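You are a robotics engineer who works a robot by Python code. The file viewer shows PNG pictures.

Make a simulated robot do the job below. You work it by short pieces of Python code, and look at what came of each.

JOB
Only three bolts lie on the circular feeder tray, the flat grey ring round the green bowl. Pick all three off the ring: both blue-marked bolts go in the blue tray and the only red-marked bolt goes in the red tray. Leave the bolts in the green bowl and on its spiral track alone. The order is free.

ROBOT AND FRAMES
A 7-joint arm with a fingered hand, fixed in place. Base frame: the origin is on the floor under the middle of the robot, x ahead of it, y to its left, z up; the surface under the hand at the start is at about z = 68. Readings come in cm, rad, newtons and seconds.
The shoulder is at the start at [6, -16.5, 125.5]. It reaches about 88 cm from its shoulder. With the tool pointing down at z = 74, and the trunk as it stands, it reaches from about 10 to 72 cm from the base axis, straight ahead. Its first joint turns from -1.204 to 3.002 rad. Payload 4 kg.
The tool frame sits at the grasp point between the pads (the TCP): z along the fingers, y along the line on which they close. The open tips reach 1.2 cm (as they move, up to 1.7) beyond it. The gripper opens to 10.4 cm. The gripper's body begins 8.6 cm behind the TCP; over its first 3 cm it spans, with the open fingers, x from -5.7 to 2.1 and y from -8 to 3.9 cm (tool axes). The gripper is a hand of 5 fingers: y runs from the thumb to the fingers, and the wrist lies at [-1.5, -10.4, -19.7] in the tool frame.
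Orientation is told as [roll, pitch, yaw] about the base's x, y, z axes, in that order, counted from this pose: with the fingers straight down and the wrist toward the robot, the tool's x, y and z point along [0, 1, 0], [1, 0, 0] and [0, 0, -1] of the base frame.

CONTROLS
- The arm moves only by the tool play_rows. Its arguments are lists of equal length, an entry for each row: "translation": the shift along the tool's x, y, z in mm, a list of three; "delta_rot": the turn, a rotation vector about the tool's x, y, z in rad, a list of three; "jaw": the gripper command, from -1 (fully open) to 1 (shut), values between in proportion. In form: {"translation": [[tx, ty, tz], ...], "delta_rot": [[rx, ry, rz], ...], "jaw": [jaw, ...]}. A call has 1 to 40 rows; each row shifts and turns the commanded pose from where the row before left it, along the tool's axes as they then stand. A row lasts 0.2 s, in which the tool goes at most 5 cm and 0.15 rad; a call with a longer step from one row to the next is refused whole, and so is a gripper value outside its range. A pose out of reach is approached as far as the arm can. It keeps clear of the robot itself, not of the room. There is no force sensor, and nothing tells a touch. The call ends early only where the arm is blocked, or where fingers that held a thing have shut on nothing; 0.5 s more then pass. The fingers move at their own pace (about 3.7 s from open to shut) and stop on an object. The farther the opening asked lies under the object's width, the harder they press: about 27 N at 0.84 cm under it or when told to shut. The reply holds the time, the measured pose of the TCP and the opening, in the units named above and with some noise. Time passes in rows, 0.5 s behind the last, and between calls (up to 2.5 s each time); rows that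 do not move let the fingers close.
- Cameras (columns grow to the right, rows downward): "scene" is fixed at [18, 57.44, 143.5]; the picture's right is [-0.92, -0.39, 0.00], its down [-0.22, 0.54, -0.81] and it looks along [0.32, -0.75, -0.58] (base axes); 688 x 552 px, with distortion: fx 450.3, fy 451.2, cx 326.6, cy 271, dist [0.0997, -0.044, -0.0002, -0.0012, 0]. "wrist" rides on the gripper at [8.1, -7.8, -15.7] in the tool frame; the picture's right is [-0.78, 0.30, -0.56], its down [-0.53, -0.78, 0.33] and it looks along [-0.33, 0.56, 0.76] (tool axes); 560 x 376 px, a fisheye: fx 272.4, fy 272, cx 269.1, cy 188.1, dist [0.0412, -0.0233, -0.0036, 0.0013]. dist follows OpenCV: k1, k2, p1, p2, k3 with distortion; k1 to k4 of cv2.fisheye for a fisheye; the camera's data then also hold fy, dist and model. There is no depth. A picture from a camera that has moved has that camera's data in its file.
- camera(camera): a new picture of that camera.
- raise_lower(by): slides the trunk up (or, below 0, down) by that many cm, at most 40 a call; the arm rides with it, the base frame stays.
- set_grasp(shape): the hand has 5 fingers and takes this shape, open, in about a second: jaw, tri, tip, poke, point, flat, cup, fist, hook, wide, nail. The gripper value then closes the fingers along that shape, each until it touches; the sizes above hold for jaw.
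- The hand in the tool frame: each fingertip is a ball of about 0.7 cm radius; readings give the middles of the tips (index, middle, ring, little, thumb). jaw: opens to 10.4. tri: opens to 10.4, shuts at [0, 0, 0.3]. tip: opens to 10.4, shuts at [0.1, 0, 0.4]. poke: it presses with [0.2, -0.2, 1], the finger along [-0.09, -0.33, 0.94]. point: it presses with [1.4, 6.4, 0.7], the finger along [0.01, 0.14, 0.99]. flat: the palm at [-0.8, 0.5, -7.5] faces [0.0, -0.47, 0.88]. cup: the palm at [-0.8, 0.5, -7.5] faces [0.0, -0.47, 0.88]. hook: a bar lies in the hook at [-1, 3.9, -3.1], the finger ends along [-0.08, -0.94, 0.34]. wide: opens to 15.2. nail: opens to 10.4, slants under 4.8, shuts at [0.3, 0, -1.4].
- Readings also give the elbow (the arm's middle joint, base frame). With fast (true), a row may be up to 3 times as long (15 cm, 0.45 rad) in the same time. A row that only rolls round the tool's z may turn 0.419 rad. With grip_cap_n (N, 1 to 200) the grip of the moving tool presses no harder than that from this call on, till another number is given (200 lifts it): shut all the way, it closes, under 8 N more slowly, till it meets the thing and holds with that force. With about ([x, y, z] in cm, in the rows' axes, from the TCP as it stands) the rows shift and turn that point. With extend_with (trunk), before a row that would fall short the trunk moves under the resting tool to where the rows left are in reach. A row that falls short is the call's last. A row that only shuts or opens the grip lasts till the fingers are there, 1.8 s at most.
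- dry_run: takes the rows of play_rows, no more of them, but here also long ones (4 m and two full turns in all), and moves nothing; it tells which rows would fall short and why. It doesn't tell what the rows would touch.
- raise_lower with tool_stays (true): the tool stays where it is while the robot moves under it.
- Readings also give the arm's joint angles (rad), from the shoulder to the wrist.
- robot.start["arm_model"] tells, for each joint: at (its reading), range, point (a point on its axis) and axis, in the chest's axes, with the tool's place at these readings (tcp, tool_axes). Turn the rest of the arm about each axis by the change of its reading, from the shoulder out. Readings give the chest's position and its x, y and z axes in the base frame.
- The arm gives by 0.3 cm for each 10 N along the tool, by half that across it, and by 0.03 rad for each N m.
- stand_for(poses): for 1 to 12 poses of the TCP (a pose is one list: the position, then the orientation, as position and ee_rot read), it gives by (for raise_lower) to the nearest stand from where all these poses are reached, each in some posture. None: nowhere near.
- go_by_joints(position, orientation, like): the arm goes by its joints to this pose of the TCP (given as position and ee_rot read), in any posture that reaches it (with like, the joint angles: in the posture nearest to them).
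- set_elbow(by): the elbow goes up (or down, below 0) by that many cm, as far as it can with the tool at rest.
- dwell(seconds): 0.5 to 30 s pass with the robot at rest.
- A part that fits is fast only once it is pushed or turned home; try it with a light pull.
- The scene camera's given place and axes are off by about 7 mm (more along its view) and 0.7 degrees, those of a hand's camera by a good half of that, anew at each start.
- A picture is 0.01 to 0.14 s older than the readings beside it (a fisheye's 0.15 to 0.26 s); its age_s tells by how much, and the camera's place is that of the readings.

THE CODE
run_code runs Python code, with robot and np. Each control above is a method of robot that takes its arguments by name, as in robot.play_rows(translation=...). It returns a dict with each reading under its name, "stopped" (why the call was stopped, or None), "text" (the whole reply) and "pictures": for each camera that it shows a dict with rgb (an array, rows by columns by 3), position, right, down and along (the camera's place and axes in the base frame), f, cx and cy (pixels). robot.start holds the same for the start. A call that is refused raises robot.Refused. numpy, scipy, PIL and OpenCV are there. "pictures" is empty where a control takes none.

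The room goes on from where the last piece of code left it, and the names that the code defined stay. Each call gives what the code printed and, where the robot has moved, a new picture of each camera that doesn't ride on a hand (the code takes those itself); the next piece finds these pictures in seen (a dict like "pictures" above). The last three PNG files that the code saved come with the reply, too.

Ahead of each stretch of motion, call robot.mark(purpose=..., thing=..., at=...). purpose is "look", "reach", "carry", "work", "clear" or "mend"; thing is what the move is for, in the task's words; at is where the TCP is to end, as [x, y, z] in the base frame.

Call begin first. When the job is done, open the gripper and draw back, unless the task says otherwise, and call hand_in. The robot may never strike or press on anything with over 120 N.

Request:
begin()

```text
The code runs in /workdir/runs/start0.
time_s: 0.0
position: [62.01, -8.73, 120.25]
ee_rot: [0.001, 0.002, 0.001]
opening: 10.37
shape: jaw
fingertips: [[0.62, 5.75, 0.39], [-1.11, 5.88, 0.37], [-2.76, 5.89, 0.01], [-4.27, 5.72, -1.87], [0.06, -5.9, 0.26]]
joint angles: [1.604, 0.604, -1.171, 1.641, -2.063, 1.62, -2.22]
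elbow: [35.1, -34.27, 127.49]
trunk travel left (down, up): [-75.0, 16.0]
chest position: [0.44, -0.33, 125.49]
chest axes: [[1.0, -0.0002, -0.0031], [0.0002, 1.0, 0.0022], [0.0031, -0.0022, 1.0]]
at 0 s; pictures: scene
```

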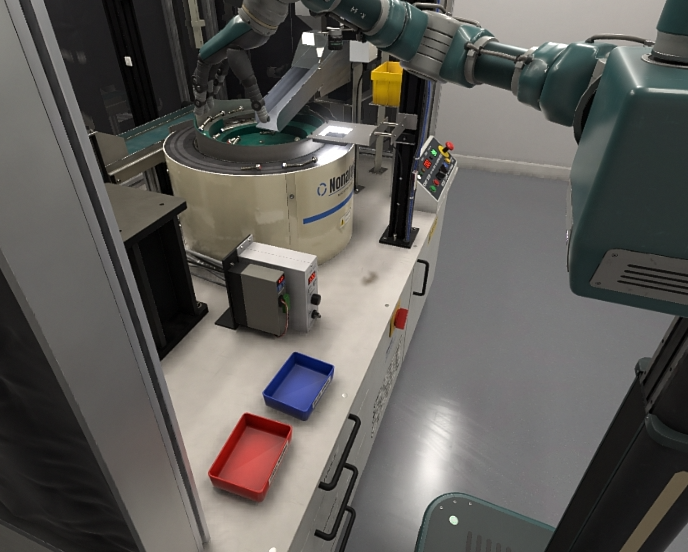

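```python
from PIL import Image
import cv2
print({k:v for k,v in robot.start.items() if k not in('pictures','text')})
s=robot.camera(camera='scene'); w=robot.camera(camera='wrist')
S=s['pictures']['scene']; W=w['pictures']['wrist']
print({k:v for k,v in S.items() if k!='rgb'}); print({k:v for k,v in W.items() if k!='rgb'})
Image.fromarray(S['rgb']).crop((140,60,400,240)).resize((1300,900),Image.LANCZOS).save('a.png')
Image.fromarray(W['rgb']).resize((1400,940),Image.LANCZOS).save('b.png')
Image.fromarray(S['rgb']).resize((1376,1104),Image.LANCZOS).save('c.png')
```

```text
{'stopped': None, 'time_s': 0.0, 'position': [62.01, -8.73, 120.25], 'ee_rot': [0.001, 0.002, 0.001], 'opening': 10.37, 'shape': 'jaw', 'fingertips': [[0.62, 5.75, 0.39], [-1.11, 5.88, 0.37], [-2.76, 5.89, 0.01], [-4.27, 5.72, -1.87], [0.06, -5.9, 0.26]], 'joint angles': [1.604, 0.604, -1.171, 1.641, -2.063, 1.62, -2.22], 'elbow': [35.1, -34.27, 127.49], 'trunk travel left (down, up)': [-75.0, 16.0], 'chest position': [0.44, -0.33, 125.49], 'chest axes': [[1.0, -0.0002, -0.0031], [0.0002, 1.0, 0.0022], [0.0031, -0.0022, 1.0]], 'arm_model': {'at': [1.60396, 0.60423, -1.17199, 1.64026, -2.06368, 1.61984, -2.22023], 'range': [[-1.15192, 2.96706], [-0.40143, 2.56563], [-2.56563, 2.56563], [0.03491, 2.51327], [-2.86234, 2.86234], [-2.00713, 2.00713], [-3.00197, 3.00197]], 'point': [[5.61, -9.22, 0.03], [5.61, -16.22, 0.04], [14.0, -22.01, 0.36], [34.6, -34.01, 1.91], [40.92, -26.88, 6.15], [50.73, -9.54, 14.91], [54.06, -9.55, 10.53]], 'axis': [[0.0, -1.0, 0.0022], [0.0363, -0.0022, -0.9993], [0.8224, -0.568, 0.0311], [-0.2539, -0.3176, 0.9136], [0.4507, 0.7969, 0.4023], [-0.6338, 0.603, -0.4844], [0.6058, -0.0024, -0.7956]], 'slides': [False, False, False, False, False, False, False], 'tcp': [61.27, -8.1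, -4.77], 'tool_axes': [[-0.0002, 1.0, -0.0032], [1.0, 0.0002, 0.005], [0.005, -0.0032, -1.0]]}}
{'position': array([ 18.  ,  57.44, 143.5 ]), 'right': array([-0.9222, -0.3867,  0.    ]), 'down': array([-0.2243,  0.535 , -0.8145]), 'along': array([ 0.315 , -0.7512, -0.5801]), 'f': 450.3, 'cx': 326.6, 'cy': 271.0, 'fy': 451.2, 'dist': array([ 0.0997, -0.044 , -0.0002, -0.0012,  0.    ]), 'model': 'radial', 'age_s': 0.027}
{'position': array([ 54.25,  -0.56, 135.96]), 'right': array([ 0.2965, -0.7771,  0.5551]), 'down': array([-0.7778, -0.5337, -0.3318]), 'along': array([ 0.5541, -0.3334, -0.7627]), 'f': 272.4, 'cx': 269.1, 'cy': 188.1, 'fy': 272.0, 'dist': array([ 0.0412, -0.0233, -0.0036,  0.0013]), 'model': 'fisheye', 'age_s': 0.202}
at 0 s; pictures: a.png, b.png, c.png
```

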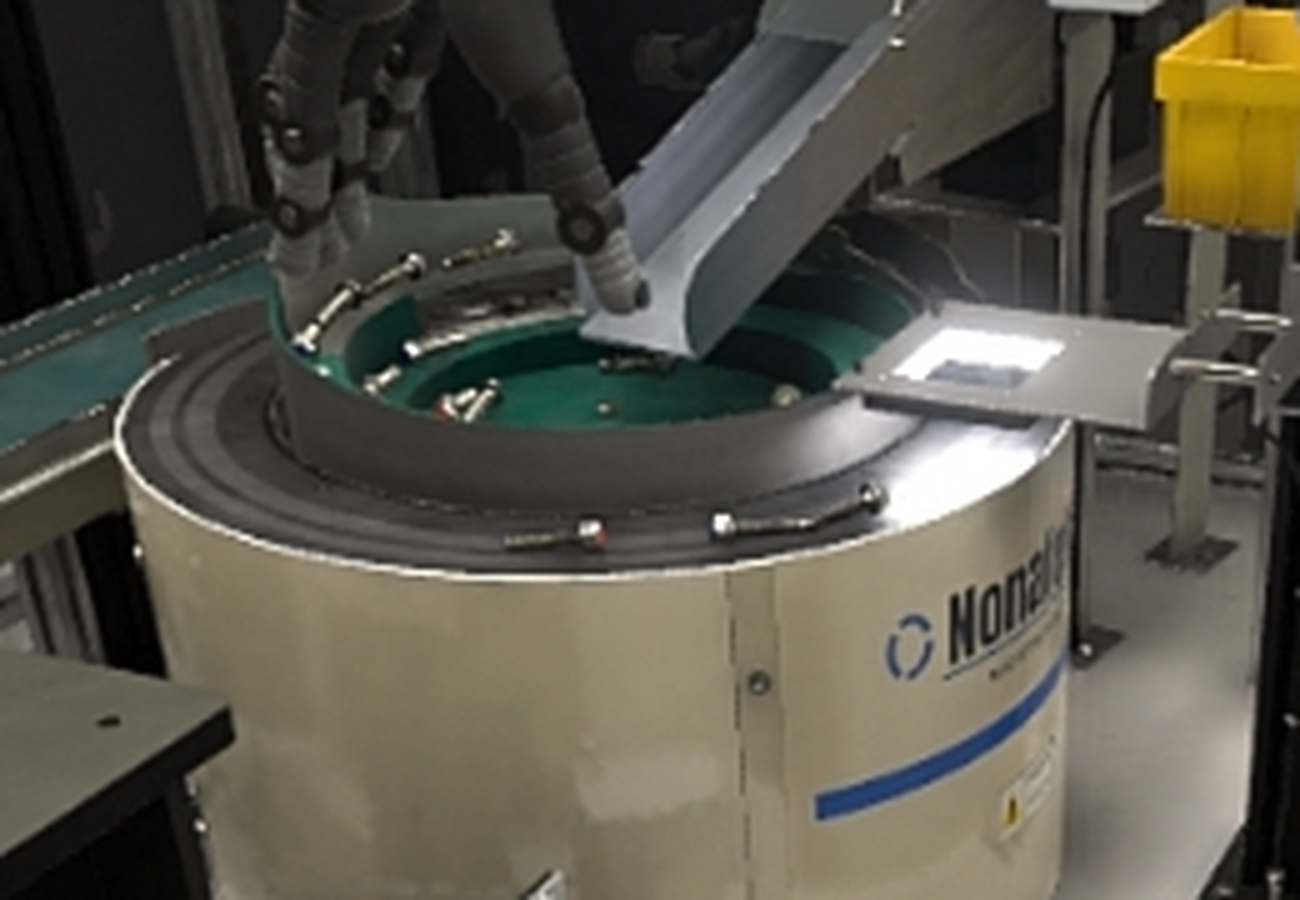

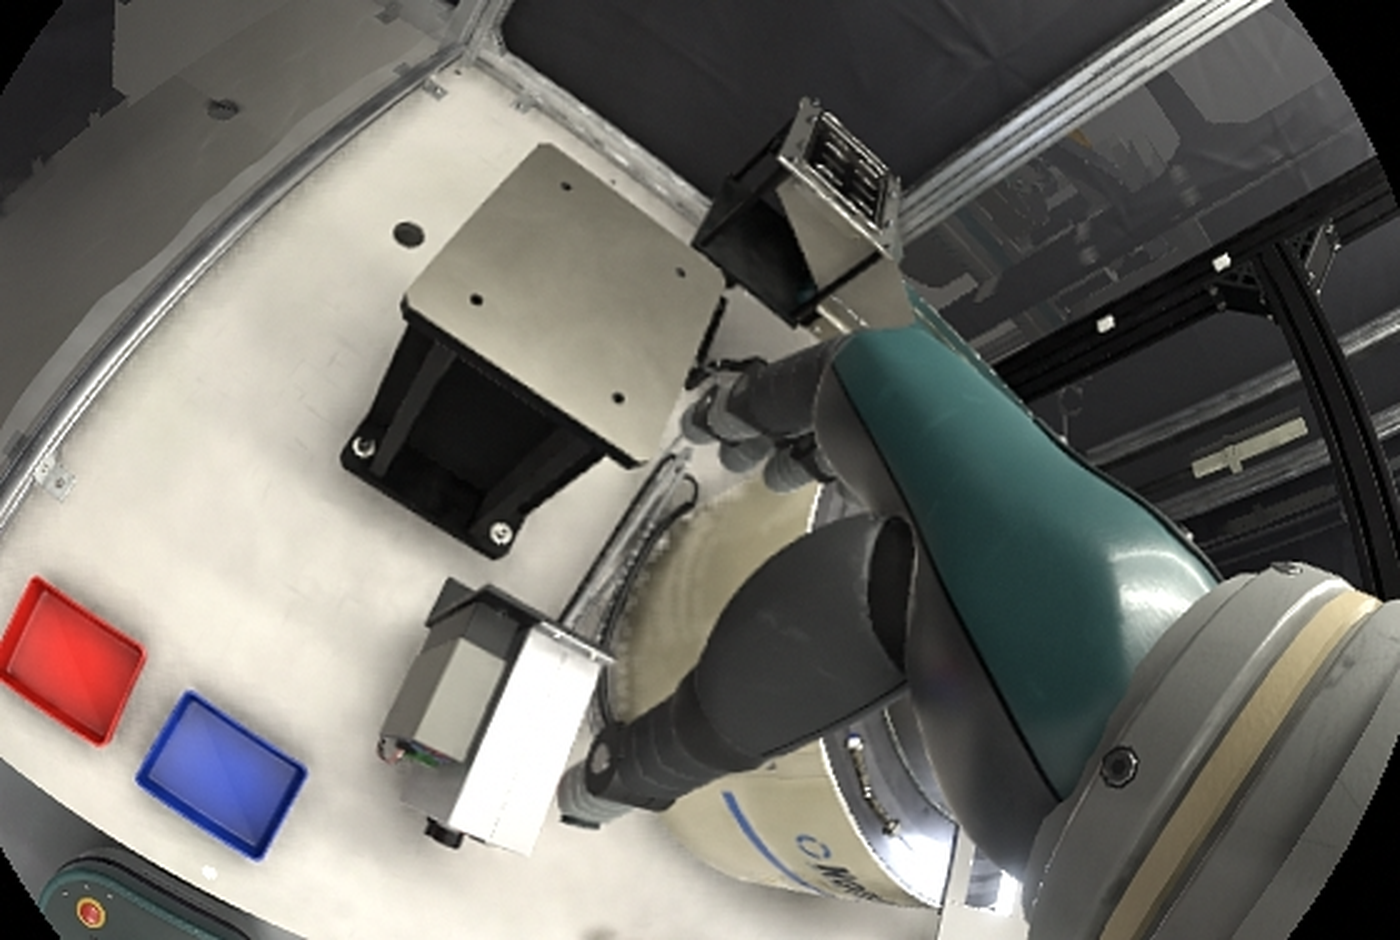

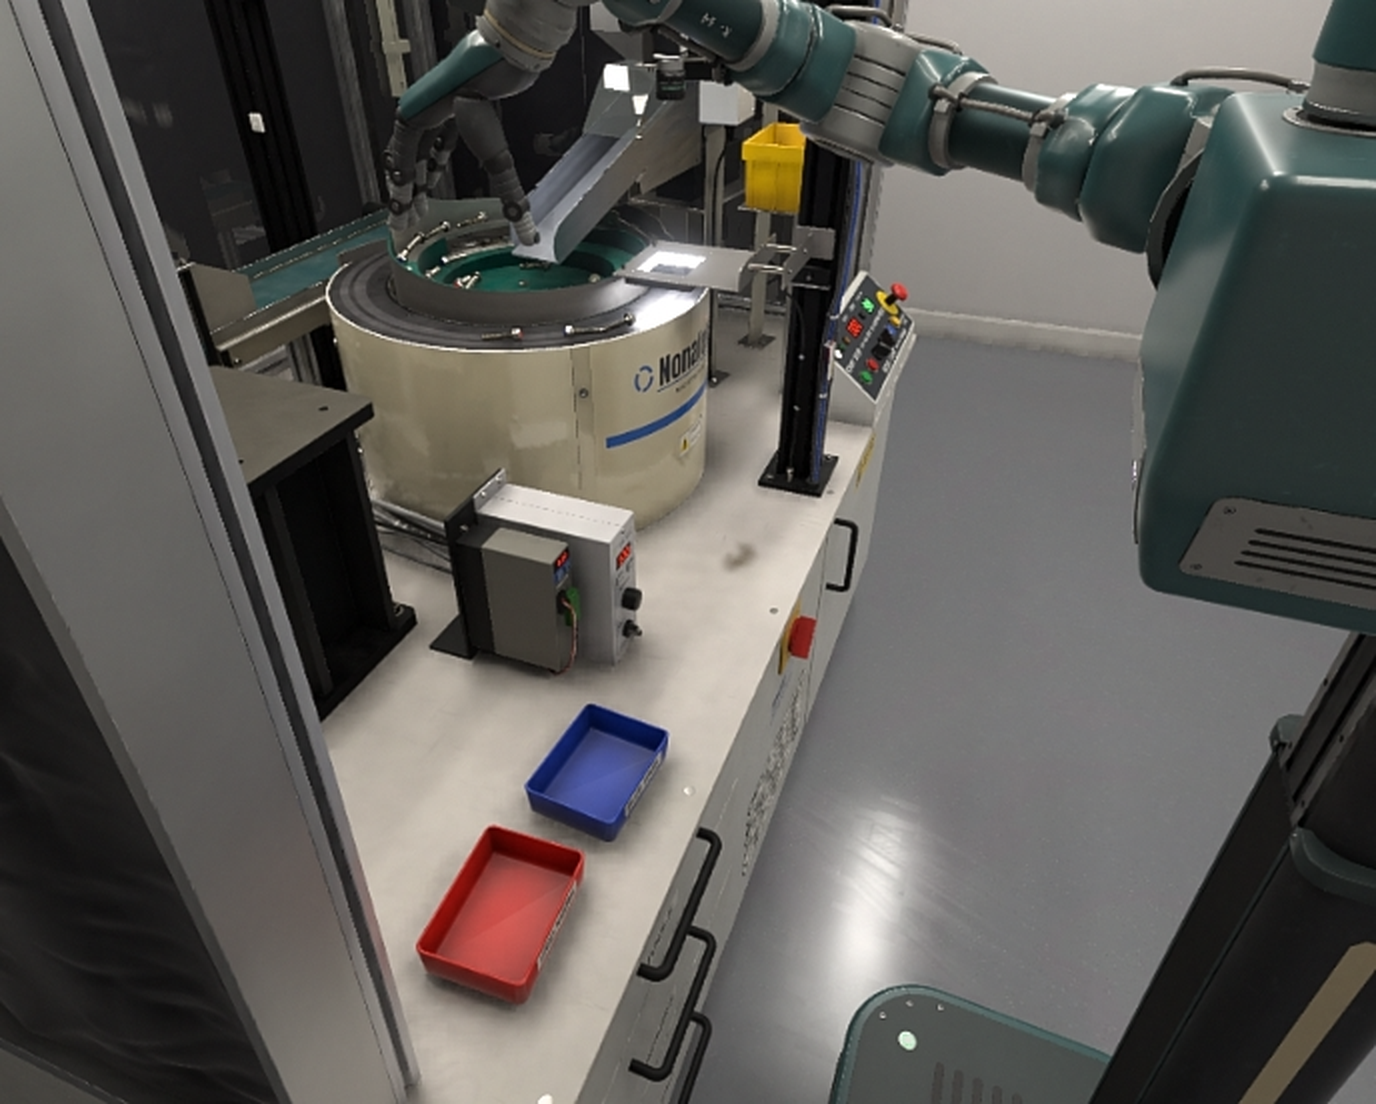

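```python
from scipy.spatial.transform import Rotation as Rot
from PIL import ImageDraw
def Kof(C): return np.array([[C['f'],0,C['cx']],[0,C['fy'],C['cy']],[0,0,1.]])
def Rof(C): return np.array([C['right'],C['down'],C['along']]).T
def ray(C,uv):
    p=np.array(uv,float).reshape(1,1,2)
    if C['model']=='fisheye': n=cv2.fisheye.undistortPoints(p,Kof(C),np.array(C['dist']).reshape(4,1))
    else: n=cv2.undistortPoints(p,Kof(C),np.array(C['dist']))
    d=Rof(C)@np.array([n[0,0,0],n[0,0,1],1.]); return np.array(C['position'],float),d/np.linalg.norm(d)
def proj(C,P):
    P=np.atleast_2d(np.array(P,float)); q=(P-C['position'])@Rof(C)
    if C['model']=='fisheye': uv,_=cv2.fisheye.projectPoints(q.reshape(-1,1,3),np.zeros(3),np.zeros(3),Kof(C),np.array(C['dist']).reshape(4,1))
    else: uv,_=cv2.projectPoints(q.reshape(-1,1,3),np.zeros(3),np.zeros(3),Kof(C),np.array(C['dist']))
    return uv.reshape(-1,2)
def onz(C,uv,z):
    o,d=ray(C,uv); return o+d*(z-o[2])/d[2]
def tri(*obs):
    A=np.zeros((3,3));b=np.zeros(3);rs=[]
    for C,uv in obs:
        o,d=ray(C,uv);M=np.eye(3)-np.outer(d,d);A+=M;b+=M@o;rs.append((o,M))
    P=np.linalg.solve(A,b); return P,[round(float(np.linalg.norm(M@(P-o))),2) for o,M in rs]
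def snap(name,n=6):
    L=[robot.camera(camera=name)['pictures'][name] for _ in range(n)]
    C=dict(L[-1]); C['rgb']=np.mean([l['rgb'].astype(float) for l in L],0).round().astype(np.uint8)
    for k in('position','right','down','along'): C[k]=np.mean([l[k] for l in L],0)
    return C
def zoom(C,box,sc,fn,pts=None,grid=10):
    x0,y0,x1,y1=box
    im=Image.fromarray(C['rgb']).crop(box).resize(((x1-x0)*sc,(y1-y0)*sc),Image.BICUBIC)
    d=ImageDraw.Draw(im)
    for x in range((x0//grid+1)*grid,x1,grid):
        X=(x-x0+.5)*sc; d.line([X,0,X,8],fill='yellow'); d.text((X-8,10),str(x),fill='yellow')
    for y in range((y0//grid+1)*grid,y1,grid):
        Y=(y-y0+.5)*sc; d.line([0,Y,8,Y],fill='yellow'); d.text((10,Y-5),str(y),fill='yellow')
    if pts is not None:
        for u,v in pts:
            X=(u-x0+.5)*sc;Y=(v-y0+.5)*sc; d.ellipse([X-3,Y-3,X+3,Y+3],outline='lime')
    im.save(fn)
S0=snap('scene');W0=snap('wrist')
zoom(S0,(230,140,340,190),12,'a.png')
zoom(W0,(310,270,400,376),10,'b.png')
print(robot.camera(camera='scene')['time_s'])
```

```text
Traceback (most recent call last):
  File "code2", line 43, in <module>
    print(robot.camera(camera='scene')['time_s'])
          ~~~~~~~~~~~~~~~~~~~~~~~~~~~~^^^^^^^^^^
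KeyError: 'time_s'
at 0 s; pictures: a.png, b.png
```

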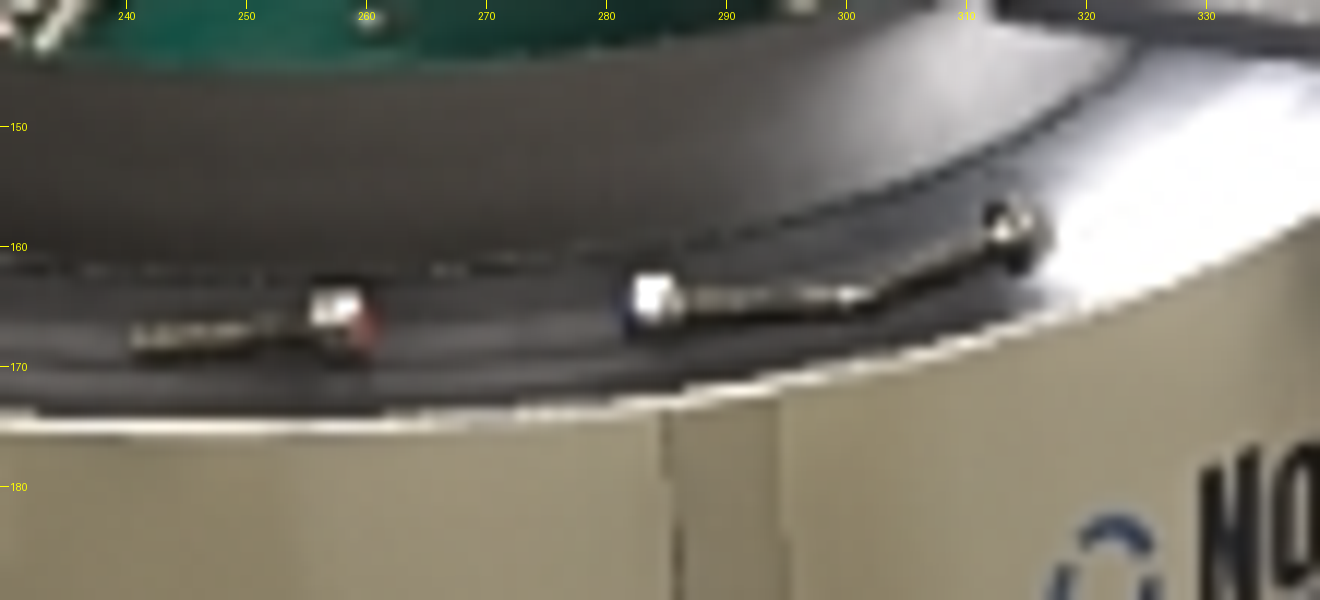

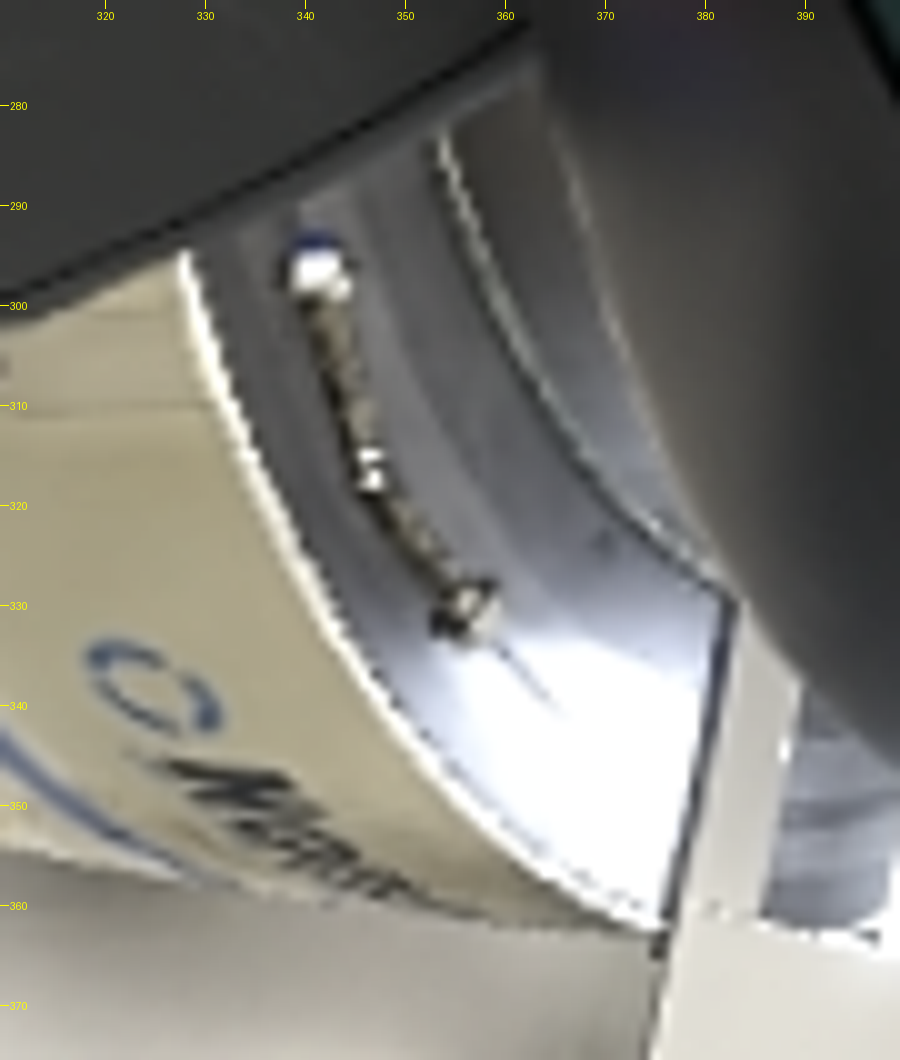

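```python
print('Bhead',tri((S0,(283.8,165)),(W0,(341,296.2))))
print('tips',tri((S0,(300.5,164.3)),(W0,(346.5,316.5))))
print('Chead',tri((S0,(314,159)),(W0,(356,330.5))))
zoom(S0,(195,340,345,510),7,'a.png')
zoom(W0,(0,220,135,355),8,'b.png')
zoom(S0,(150,80,430,260),5,'c.png',grid=20)
```

```text
Bhead (array([ 69.72562851, -38.96975507,  98.92136159]), [0.41, 0.41])
tips (array([ 66.47308831, -42.03783369,  98.56634142]), [0.49, 0.49])
Chead (array([ 64.22650925, -45.24137517,  99.13597978]), [0.38, 0.38])
at 0 s; pictures: a.png, b.png, c.png
```

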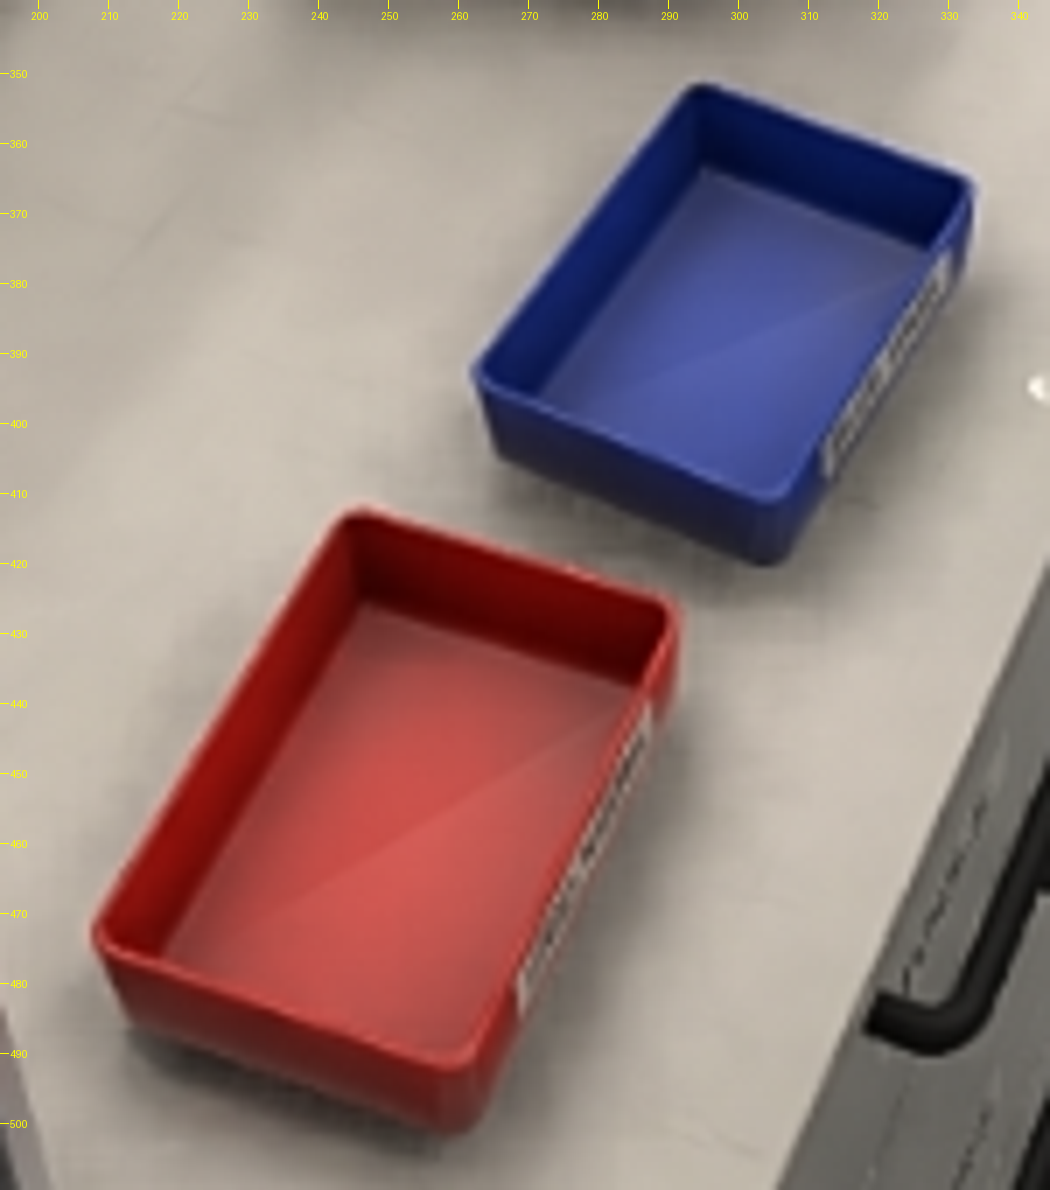

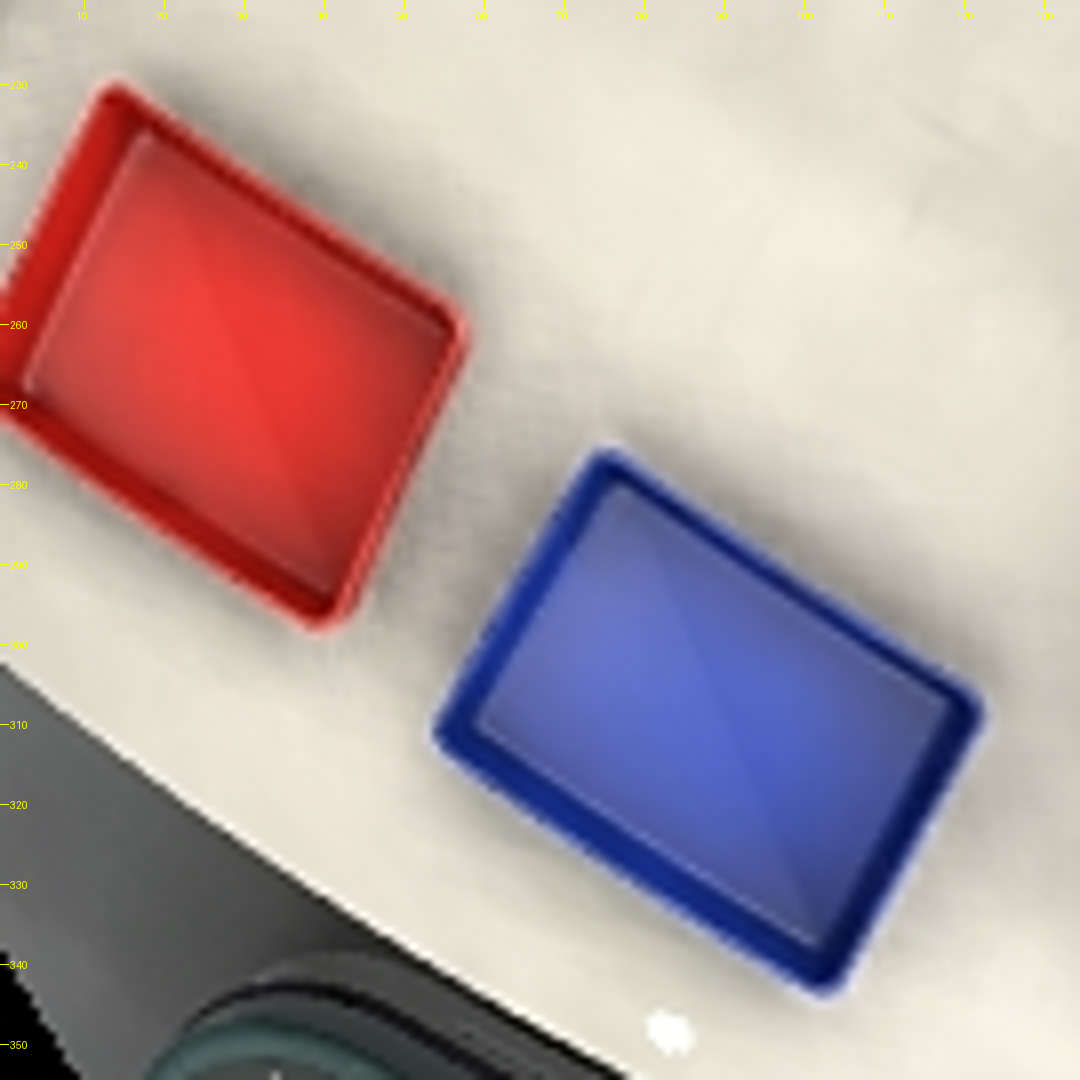

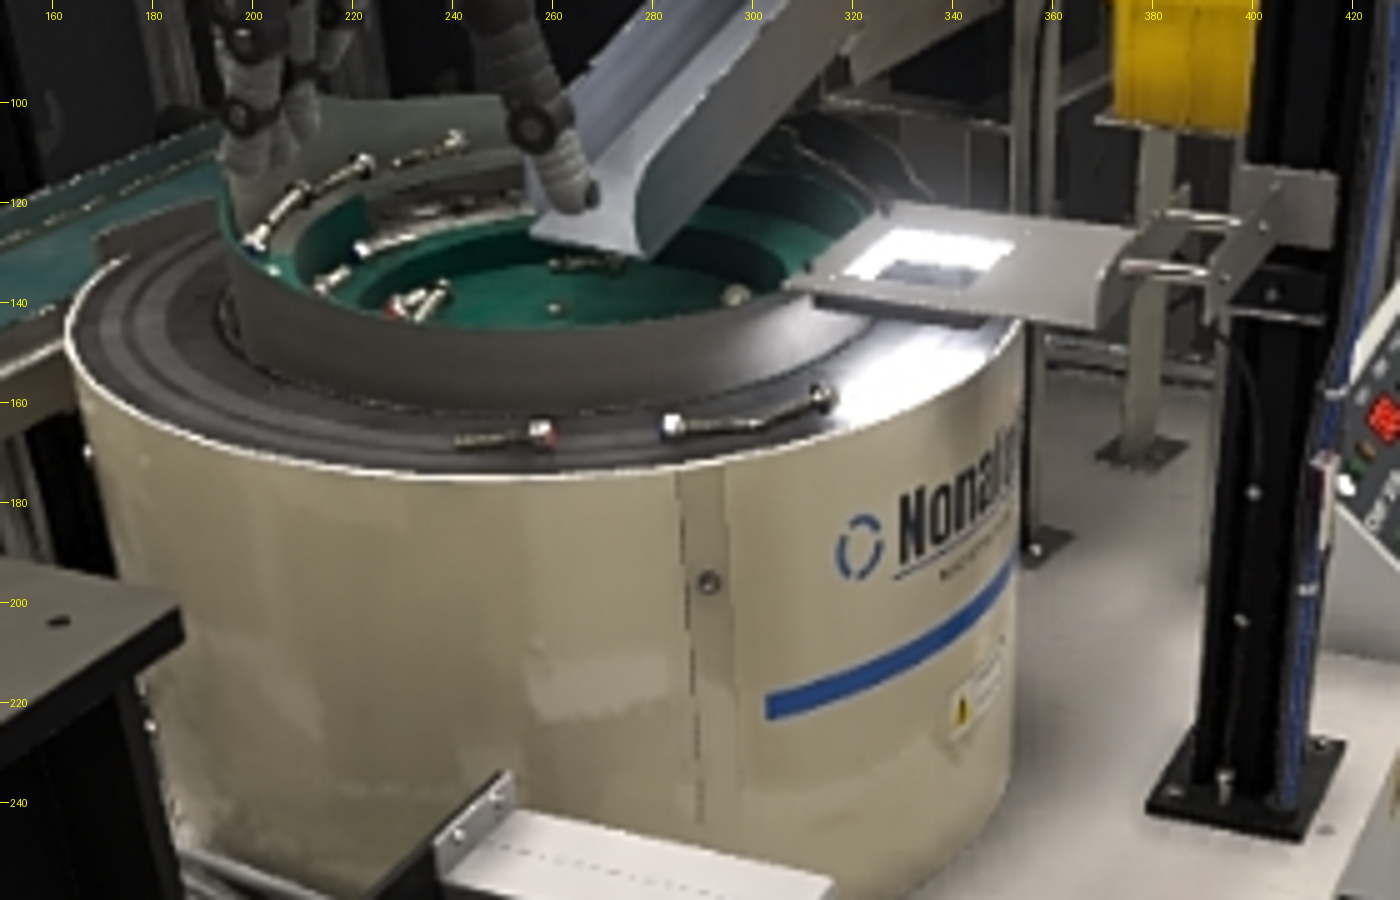

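```python
pairs={'b1':((294.5,351.5),(122.3,308)),'b2':((333,365.5),(103,343.7)),'b3':((305,411),(53.7,311.3)),'b4':((262,393),(75.5,275.5)),
'r1':((245.5,412),(58,260)),'r2':((291,425.5),(40.5,298)),'r4':((207.7,473.5),(13.7,229.7)),'spot':((343.7,395),(83,348.3)),'hole':((161.3,203.8),(246.8,158.8))}
for k,(a,b) in pairs.items(): print(k,tri((S0,a),(W0,b)))
zoom(S0,(100,170,340,350),6,'a.png')
zoom(W0,(120,100,320,360),5,'b.png')
zoom(S0,(180,0,300,130),8,'c.png',pts=proj(S0,[np.array(robot.start['position'])+np.array([f[1],f[0],-f[2]]) for f in robot.start['fingertips']]))
```

```text
b1 (array([52.45155222, -6.49197061, 69.89449568]), [0.16, 0.16])
b2 (array([42.86058597, -5.78533884, 70.10726531]), [0.14, 0.14])
b3 (array([43.69852927,  6.96161602, 69.76610685]), [0.03, 0.03])
b4 (array([53.6025949 ,  6.15515672, 69.5588527 ]), [0.16, 0.16])
r1 (array([54.36084514, 11.34469352, 69.48458121]), [0.12, 0.12])
r2 (array([44.68944888, 10.92724753, 69.84563775]), [0.09, 0.09])
r4 (array([53.86006823, 24.38879644, 69.28956777]), [0.11, 0.11])
spot (array([38.88448203, -2.20189296, 66.45386532]), [0.18, 0.18])
hole (array([ 85.03041434, -10.90525664,  97.79022851]), [0.39, 0.39])
at 0 s; pictures: a.png, b.png, c.png
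```

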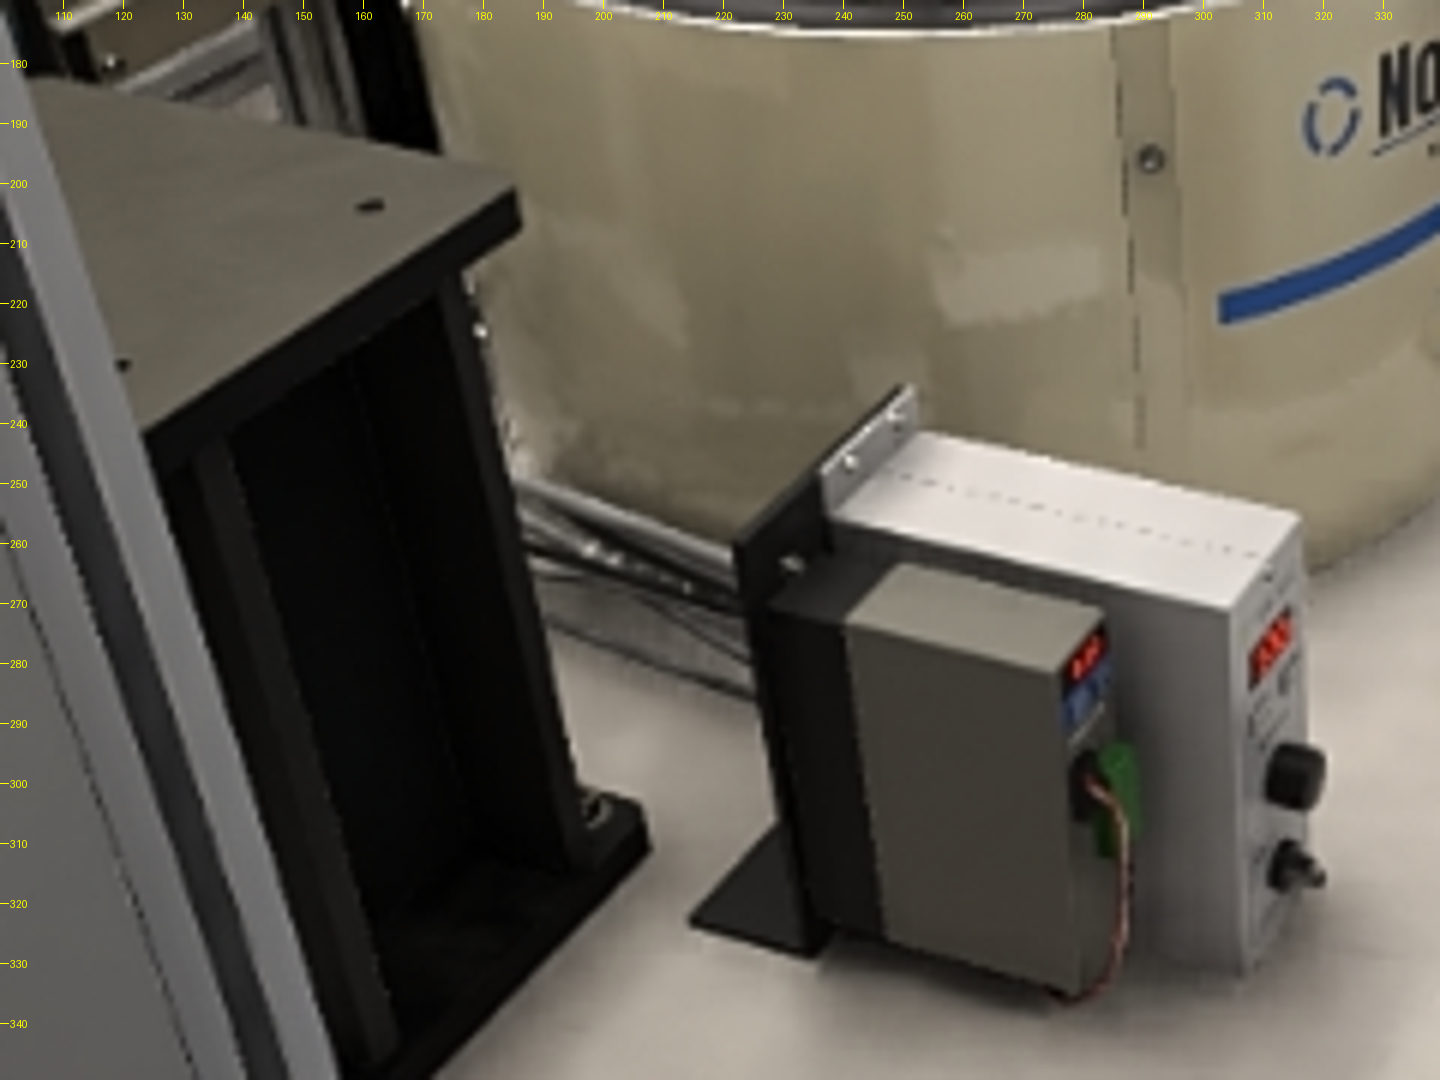

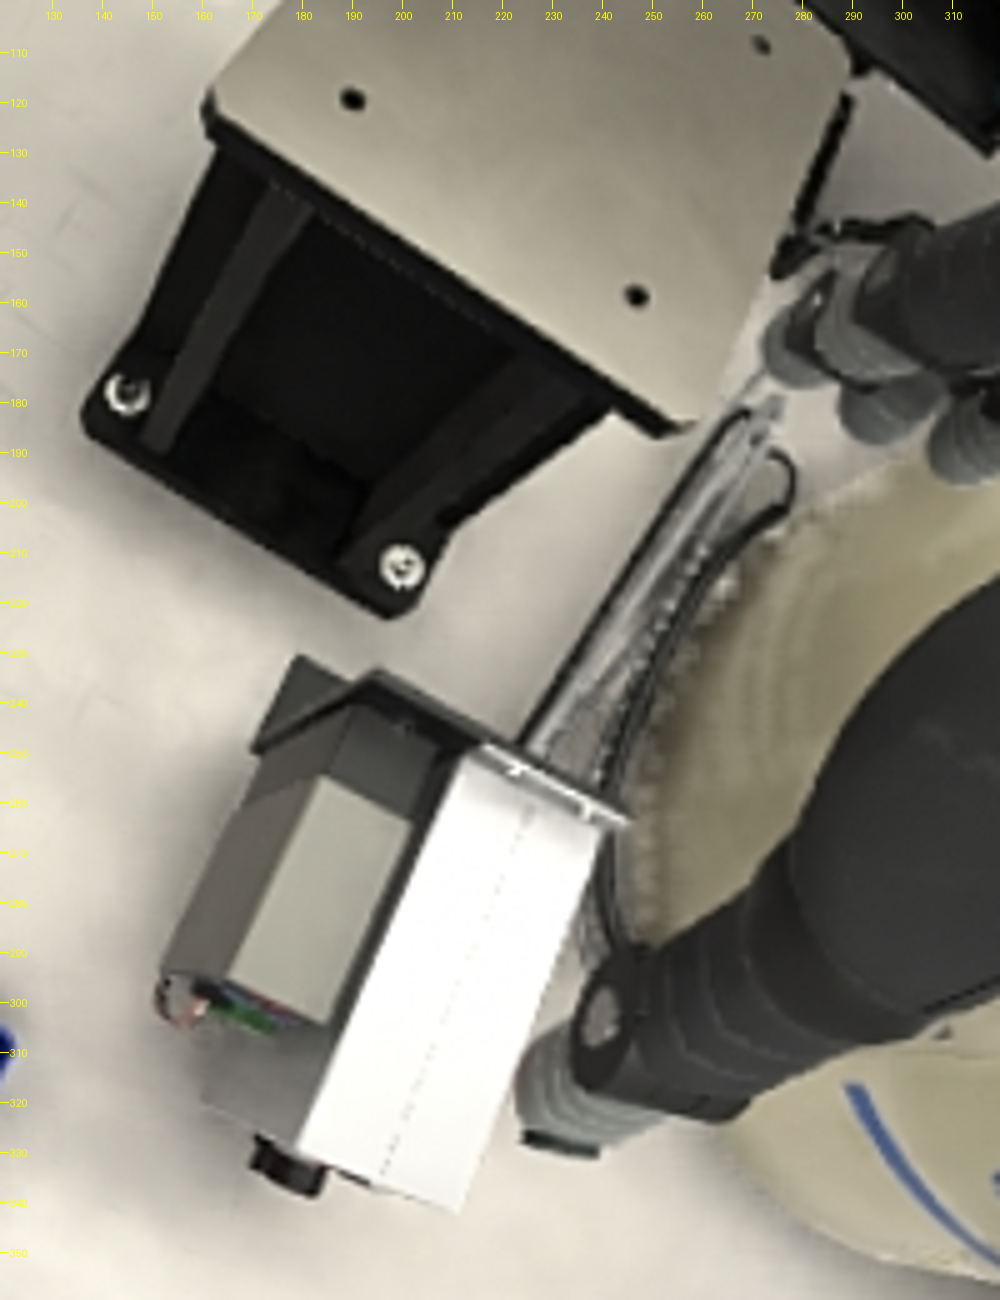

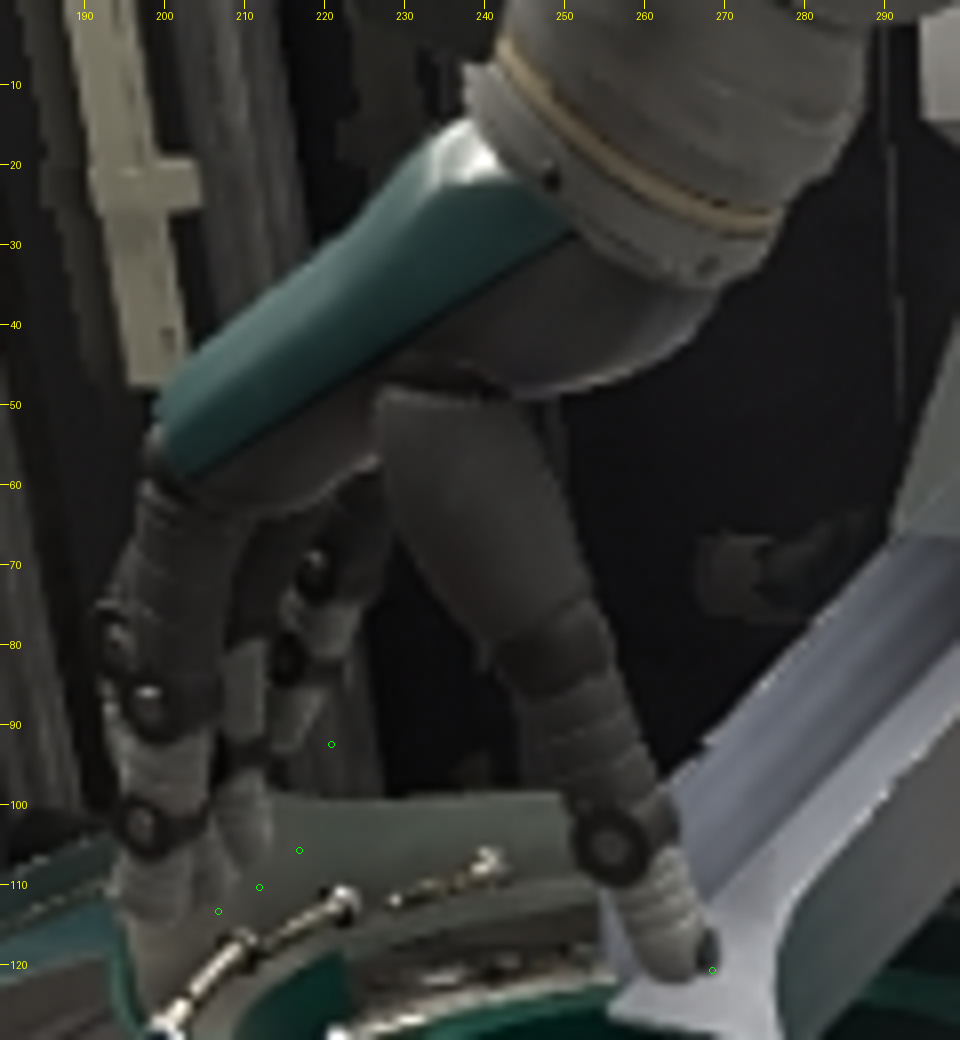

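```python
R0=np.array([[0,1,0],[1,0,0],[0,0,-1.]]).T
def Rtool(rpy): return Rot.from_euler('xyz',rpy).as_matrix()@R0
def tipsW(r): return np.array(r['position'])+np.array(r['fingertips'])@Rtool(r['ee_rot']).T
print(proj(W0,tipsW(robot.start)))
zoom(W0,(210,130,350,340),6,'a.png',pts=proj(W0,tipsW(robot.start)))
pairs.update({'hole2':((119,230.2),(190,119.3)),'box1':((304.3,270.7),(179,329.5)),'box2':((316.3,255.3),(211,341.7)),'box3':((238.5,256),(212.5,250.5)),
'g1':((241,273.3),(184.5,254.3)),'g2':((275.2,281.5),(164.5,295)),'g3':((283,271),(184.3,304)),'g4':((249.5,263.3),(201.7,264)),
'foot':((214.2,323),(179,230.5)),'scr':((198.7,304.3),(199.7,212.5)),'logo':((321.3,189),(324.8,338.5)),'stripe':((302.7,221),(290,316.5)),
'Bh':((283.8,165),(341,296.2)),'tips':((300.5,164.3),(346.5,316.5)),'Ch':((314,159),(356,330.5))})
for k,(a,b) in pairs.items(): print(k,tri((S0,a),(W0,b)))
```

```text
[[280.38463835 174.26321999]
 [296.55889419 184.30926059]
 [313.38610052 193.12137083]
 [340.8949547  197.02561429]
 [237.33056893 317.82111107]]
b1 (array([52.45155222, -6.49197061, 69.89449568]), [0.16, 0.16])
b2 (array([42.86058597, -5.78533884, 70.10726531]), [0.14, 0.14])
b3 (array([43.69852927,  6.96161602, 69.76610685]), [0.03, 0.03])
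b4 (array([53.6025949 ,  6.15515672, 69.5588527 ]), [0.16, 0.16])
r1 (array([54.36084514, 11.34469352, 69.48458121]), [0.12, 0.12])
r2 (array([44.68944888, 10.92724753, 69.84563775]), [0.09, 0.09])
r4 (array([53.86006823, 24.38879644, 69.28956777]), [0.11, 0.11])
spot (array([38.88448203, -2.20189296, 66.45386532]), [0.18, 0.18])
hole (array([ 85.03041434, -10.90525664,  97.79022851]), [0.39, 0.39])
hole2 (array([84.87366277,  1.56421636, 97.91627252]), [0.35, 0.35])
box1 (array([ 53.81956706, -15.79214126,  85.6940056 ]), [0.24, 0.24])
box2 (array([ 53.9045891 , -22.50613943,  85.66884898]), [0.21, 0.21])
box3 (array([ 70.79393665, -15.97989492,  85.03451648]), [0.28, 0.28])
g1 (array([ 67.52203076, -11.38989059,  84.02431016]), [0.21, 0.21])
g2 (array([ 58.61213975, -11.04607519,  84.57177922]), [0.25, 0.25])
g3 (array([ 58.73637925, -15.11041283,  84.69814458]), [0.3, 0.3])
g4 (array([ 67.4529297 , -15.23096666,  84.35225513]), [0.32, 0.32])
foot (array([ 77.12589018, -10.94562575,  66.15713771]), [0.35, 0.35])
scr (array([ 83.5955763 , -13.53235539,  68.24824768]), [0.06, 0.06])
logo (array([ 61.99717113, -44.7839117 ,  91.3633873 ]), [0.41, 0.41])
stripe (array([ 65.51885497, -40.01500741,  83.28318177]), [0.4, 0.4])
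Bh (array([ 69.72562851, -38.96975507,  98.92136159]), [0.41, 0.41])
tips (array([ 66.47308831, -42.03783369,  98.56634142]), [0.49, 0.49])
Ch (array([ 64.22650925, -45.24137517,  99.13597978]), [0.38, 0.38])
at 0 s; pictures: a.png
```

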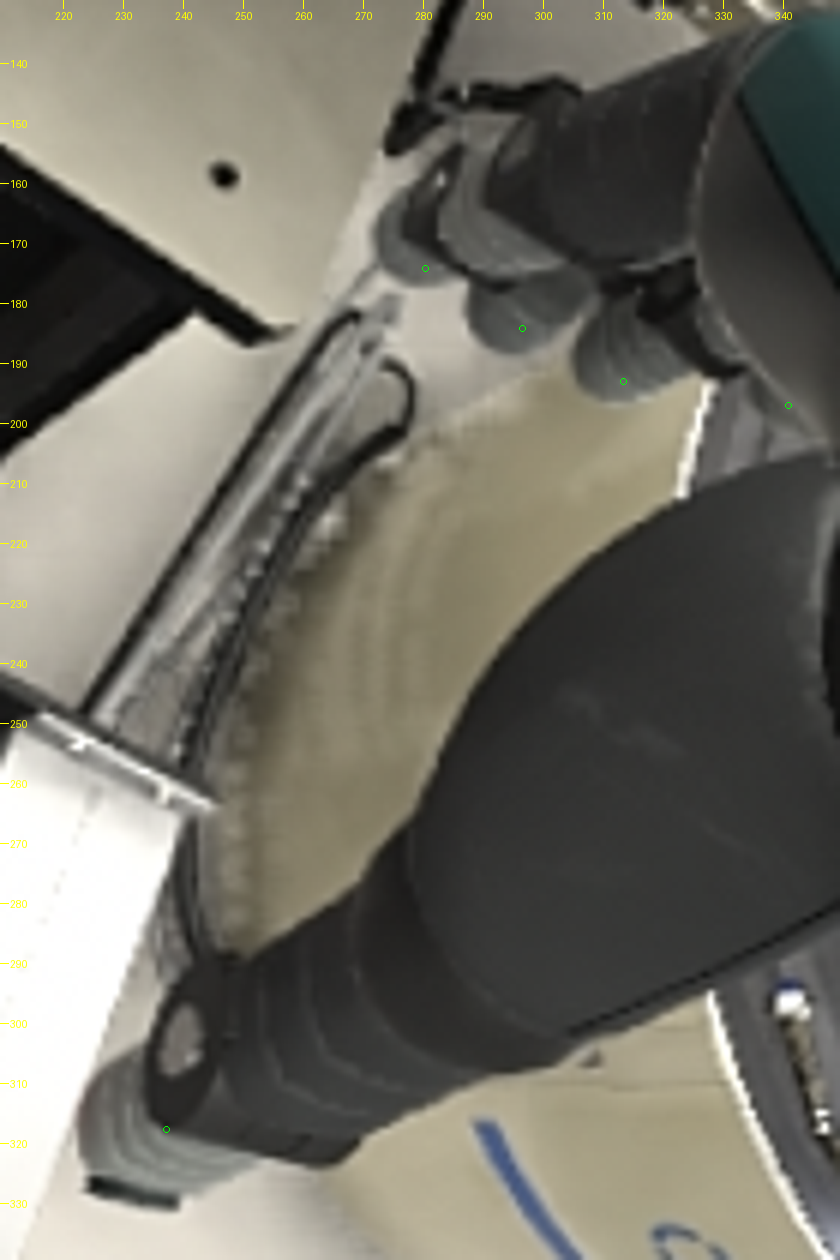

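```python
from scipy.optimize import least_squares
def adj(C,p):
    D=dict(C); R=Rof(C); U,_,Vt=np.linalg.svd(R); R=U@Vt
    D['position']=np.array(C['position'])+R@p[:3]; R=R@Rot.from_rotvec(p[3:]).as_matrix()
    D['right'],D['down'],D['along']=R.T; return D
views={'S0':S0,'W0':W0}
obs=[]
for k,(a,b) in pairs.items(): obs+= [(k,'S0',a,0.6),(k,'W0',b,0.6)]
T=tipsW(robot.start)
known=[(T[0],'S0',(199.5,110.5),2),(T[2],'S0',(210,104),2),(T[4],'S0',(264,118),1.5),(T[0],'W0',(280,169),3),(T[1],'W0',(295.5,180.5),3),(T[4],'W0',(233,317),3)]
levels=[['b1','b2','b3','b4','r1','r2','r4'],['box1','box2','box3'],['g1','g2','g3','g4'],['hole','hole2'],['Bh','Ch'],['spot','foot']]
def BA(verbose=True):
    names=sorted({o[0] for o in obs}); ix={n:i for i,n in enumerate(names)}
    x0=np.concatenate([np.zeros(12)]+[tri(*[(views[v],uv) for k,v,uv,s in obs if k==n])[0] for n in names])
    def f(x):
        V={k:adj(C,x[:6] if k[0]=='S' else x[6:12]) for k,C in views.items()}; P=x[12:].reshape(-1,3)
        r=[]
        for k,v,uv,s in obs: r+=list((proj(V[v],P[ix[k]])[0]-uv)/s)
        for Q,v,uv,s in known: r+=list((proj(V[v],Q)[0]-uv)/s)
        for L in levels:
            z=np.array([P[ix[k],2] for k in L]); r+=list((z-z.mean())/0.15)
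        r.append((P[ix['spot'],2]-68)/0.6)
        r+=list(x[:3]/[.4,.4,.7])+list(x[3:6]/0.008)+list(x[6:9]/[.25,.25,.35])+list(x[9:12]/0.005)
        return np.array(r)
    s=least_squares(f,x0,loss='soft_l1',f_scale=2)
    cov=np.linalg.inv(s.jac.T@s.jac); sd=np.sqrt(np.diag(cov))
    if verbose: print('cost',s.cost,len(s.fun),'\nscene',s.x[:6].round(4),'\nwrist',s.x[6:12].round(4),'\nsd',sd[:12].round(4))
    return s.x[:6],s.x[6:12],{n:s.x[12+3*i:15+3*i] for n,i in ix.items()},{n:sd[12+3*i:15+3*i] for n,i in ix.items()},s
ps,pw,PT,SD,sol=BA()
for k in PT: print(k,PT[k].round(2),SD[k].round(2))
Sa=adj(S0,ps);Wa=adj(W0,pw)
zb=PT['Bh'][2]
print('A head',onz(Sa,(258,166.5),zb),'A tip',onz(Sa,(240.5,168),zb-.4))
rim=[(163,145),(166,155),(180,163.5),(200,170),(220,173),(240,175),(260,175),(280,173.3),(300,170),(320,165.2),(335,159.7),(346,153),(170,133.5)]
Pr=np.array([onz(Sa,u,zb-.5) for u in rim])
def circ(P):
    A=np.c_[2*P[:,:2],np.ones(len(P))]; s=np.linalg.lstsq(A,(P[:,:2]**2).sum(1),rcond=None)[0]; r=np.sqrt(s[2]+s[0]**2+s[1]**2); return s[:2],r,(np.linalg.norm(P[:,:2]-s[:2],axis=1)-r).round(2)
print(circ(Pr))
inn=[(193,143),(198,151),(215,158),(235,161.7),(252,162.2),(267,162),(290,158.5),(304,155.5),(315,150.5),(323,145)]
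print(circ(np.array([onz(Sa,u,zb-.7) for u in inn])))
```

```text
cost 12.869980999811407 141 
scene [0.0758 0.1352 1.3168 0.0024 0.0051 0.009 ] 
wrist [ 1.608e-01  1.891e-01  1.809e-01 -1.500e-03 -5.200e-03 -1.000e-04] 
sd [0.307  0.3319 0.6458 0.004  0.0037 0.0044 0.143  0.1429 0.2337 0.0039
 0.0045 0.004 ]
Bh [ 69.36 -39.56  98.52] [0.33 0.62 0.47]
Ch [ 63.97 -46.2   98.49] [0.3  0.71 0.48]
b1 [52.08 -6.59 70.46] [0.28 0.32 0.57]
b2 [42.62 -5.91 70.5 ] [0.3  0.33 0.57]
b3 [43.47  6.76 70.46] [0.3  0.32 0.57]
b4 [53.21  5.95 70.42] [0.29 0.31 0.57]
box1 [ 53.45 -16.01  85.69] [0.23 0.29 0.44]
box2 [ 53.53 -22.7   85.65] [0.23 0.34 0.45]
box3 [ 70.05 -15.97  85.6 ] [0.28 0.3  0.45]
foot [ 76.21 -10.93  67.21] [0.38 0.35 0.63]
g1 [ 66.84 -11.42  84.66] [0.26 0.28 0.45]
g2 [ 58.18 -11.23  84.77] [0.23 0.27 0.44]
g3 [ 58.31 -15.32  84.78] [0.23 0.29 0.45]
g4 [ 66.84 -15.32  84.74] [0.26 0.3  0.45]
hole [ 83.74 -10.87  98.46] [0.34 0.26 0.36]
hole2 [83.72  1.26 98.5 ] [0.33 0.22 0.34]
logo [ 61.64 -45.44  90.89] [0.3  0.71 0.58]
r1 [53.95 11.06 70.42] [0.29 0.32 0.57]
r2 [44.48 10.65 70.51] [0.3  0.32 0.57]
r4 [53.47 23.9  70.4 ] [0.31 0.36 0.58]
scr [ 82.39 -13.42  69.46] [0.45 0.39 0.71]
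spot [38.71 -2.24 67.19] [0.32 0.33 0.6 ]
stripe [ 65.01 -40.2   83.24] [0.32 0.64 0.64]
tips [ 66.17 -42.85  98.02] [0.32 0.71 0.52]
A head [ 74.8766211  -36.32458442  98.51588118] A tip [ 78.92766122 -34.65546756  98.11588118]
(array([ 85.21757841, -56.98796866]), np.float64(27.14294946040331), array([-0.  ,  0.33,  0.07,  0.03, -0.23,  0.03,  0.04, -0.08, -0.2 ,
       -0.02,  0.15,  0.08, -0.22]))
(array([ 85.65740094, -57.43624551]), np.float64(19.282289670857573), array([-0.11,  0.14,  0.  ,  0.09, -0.16,  0.03, -0.2 ,  0.21, -0.01,
       -0.01]))
at 0 s; pictures: none, as the robot has not moved
```

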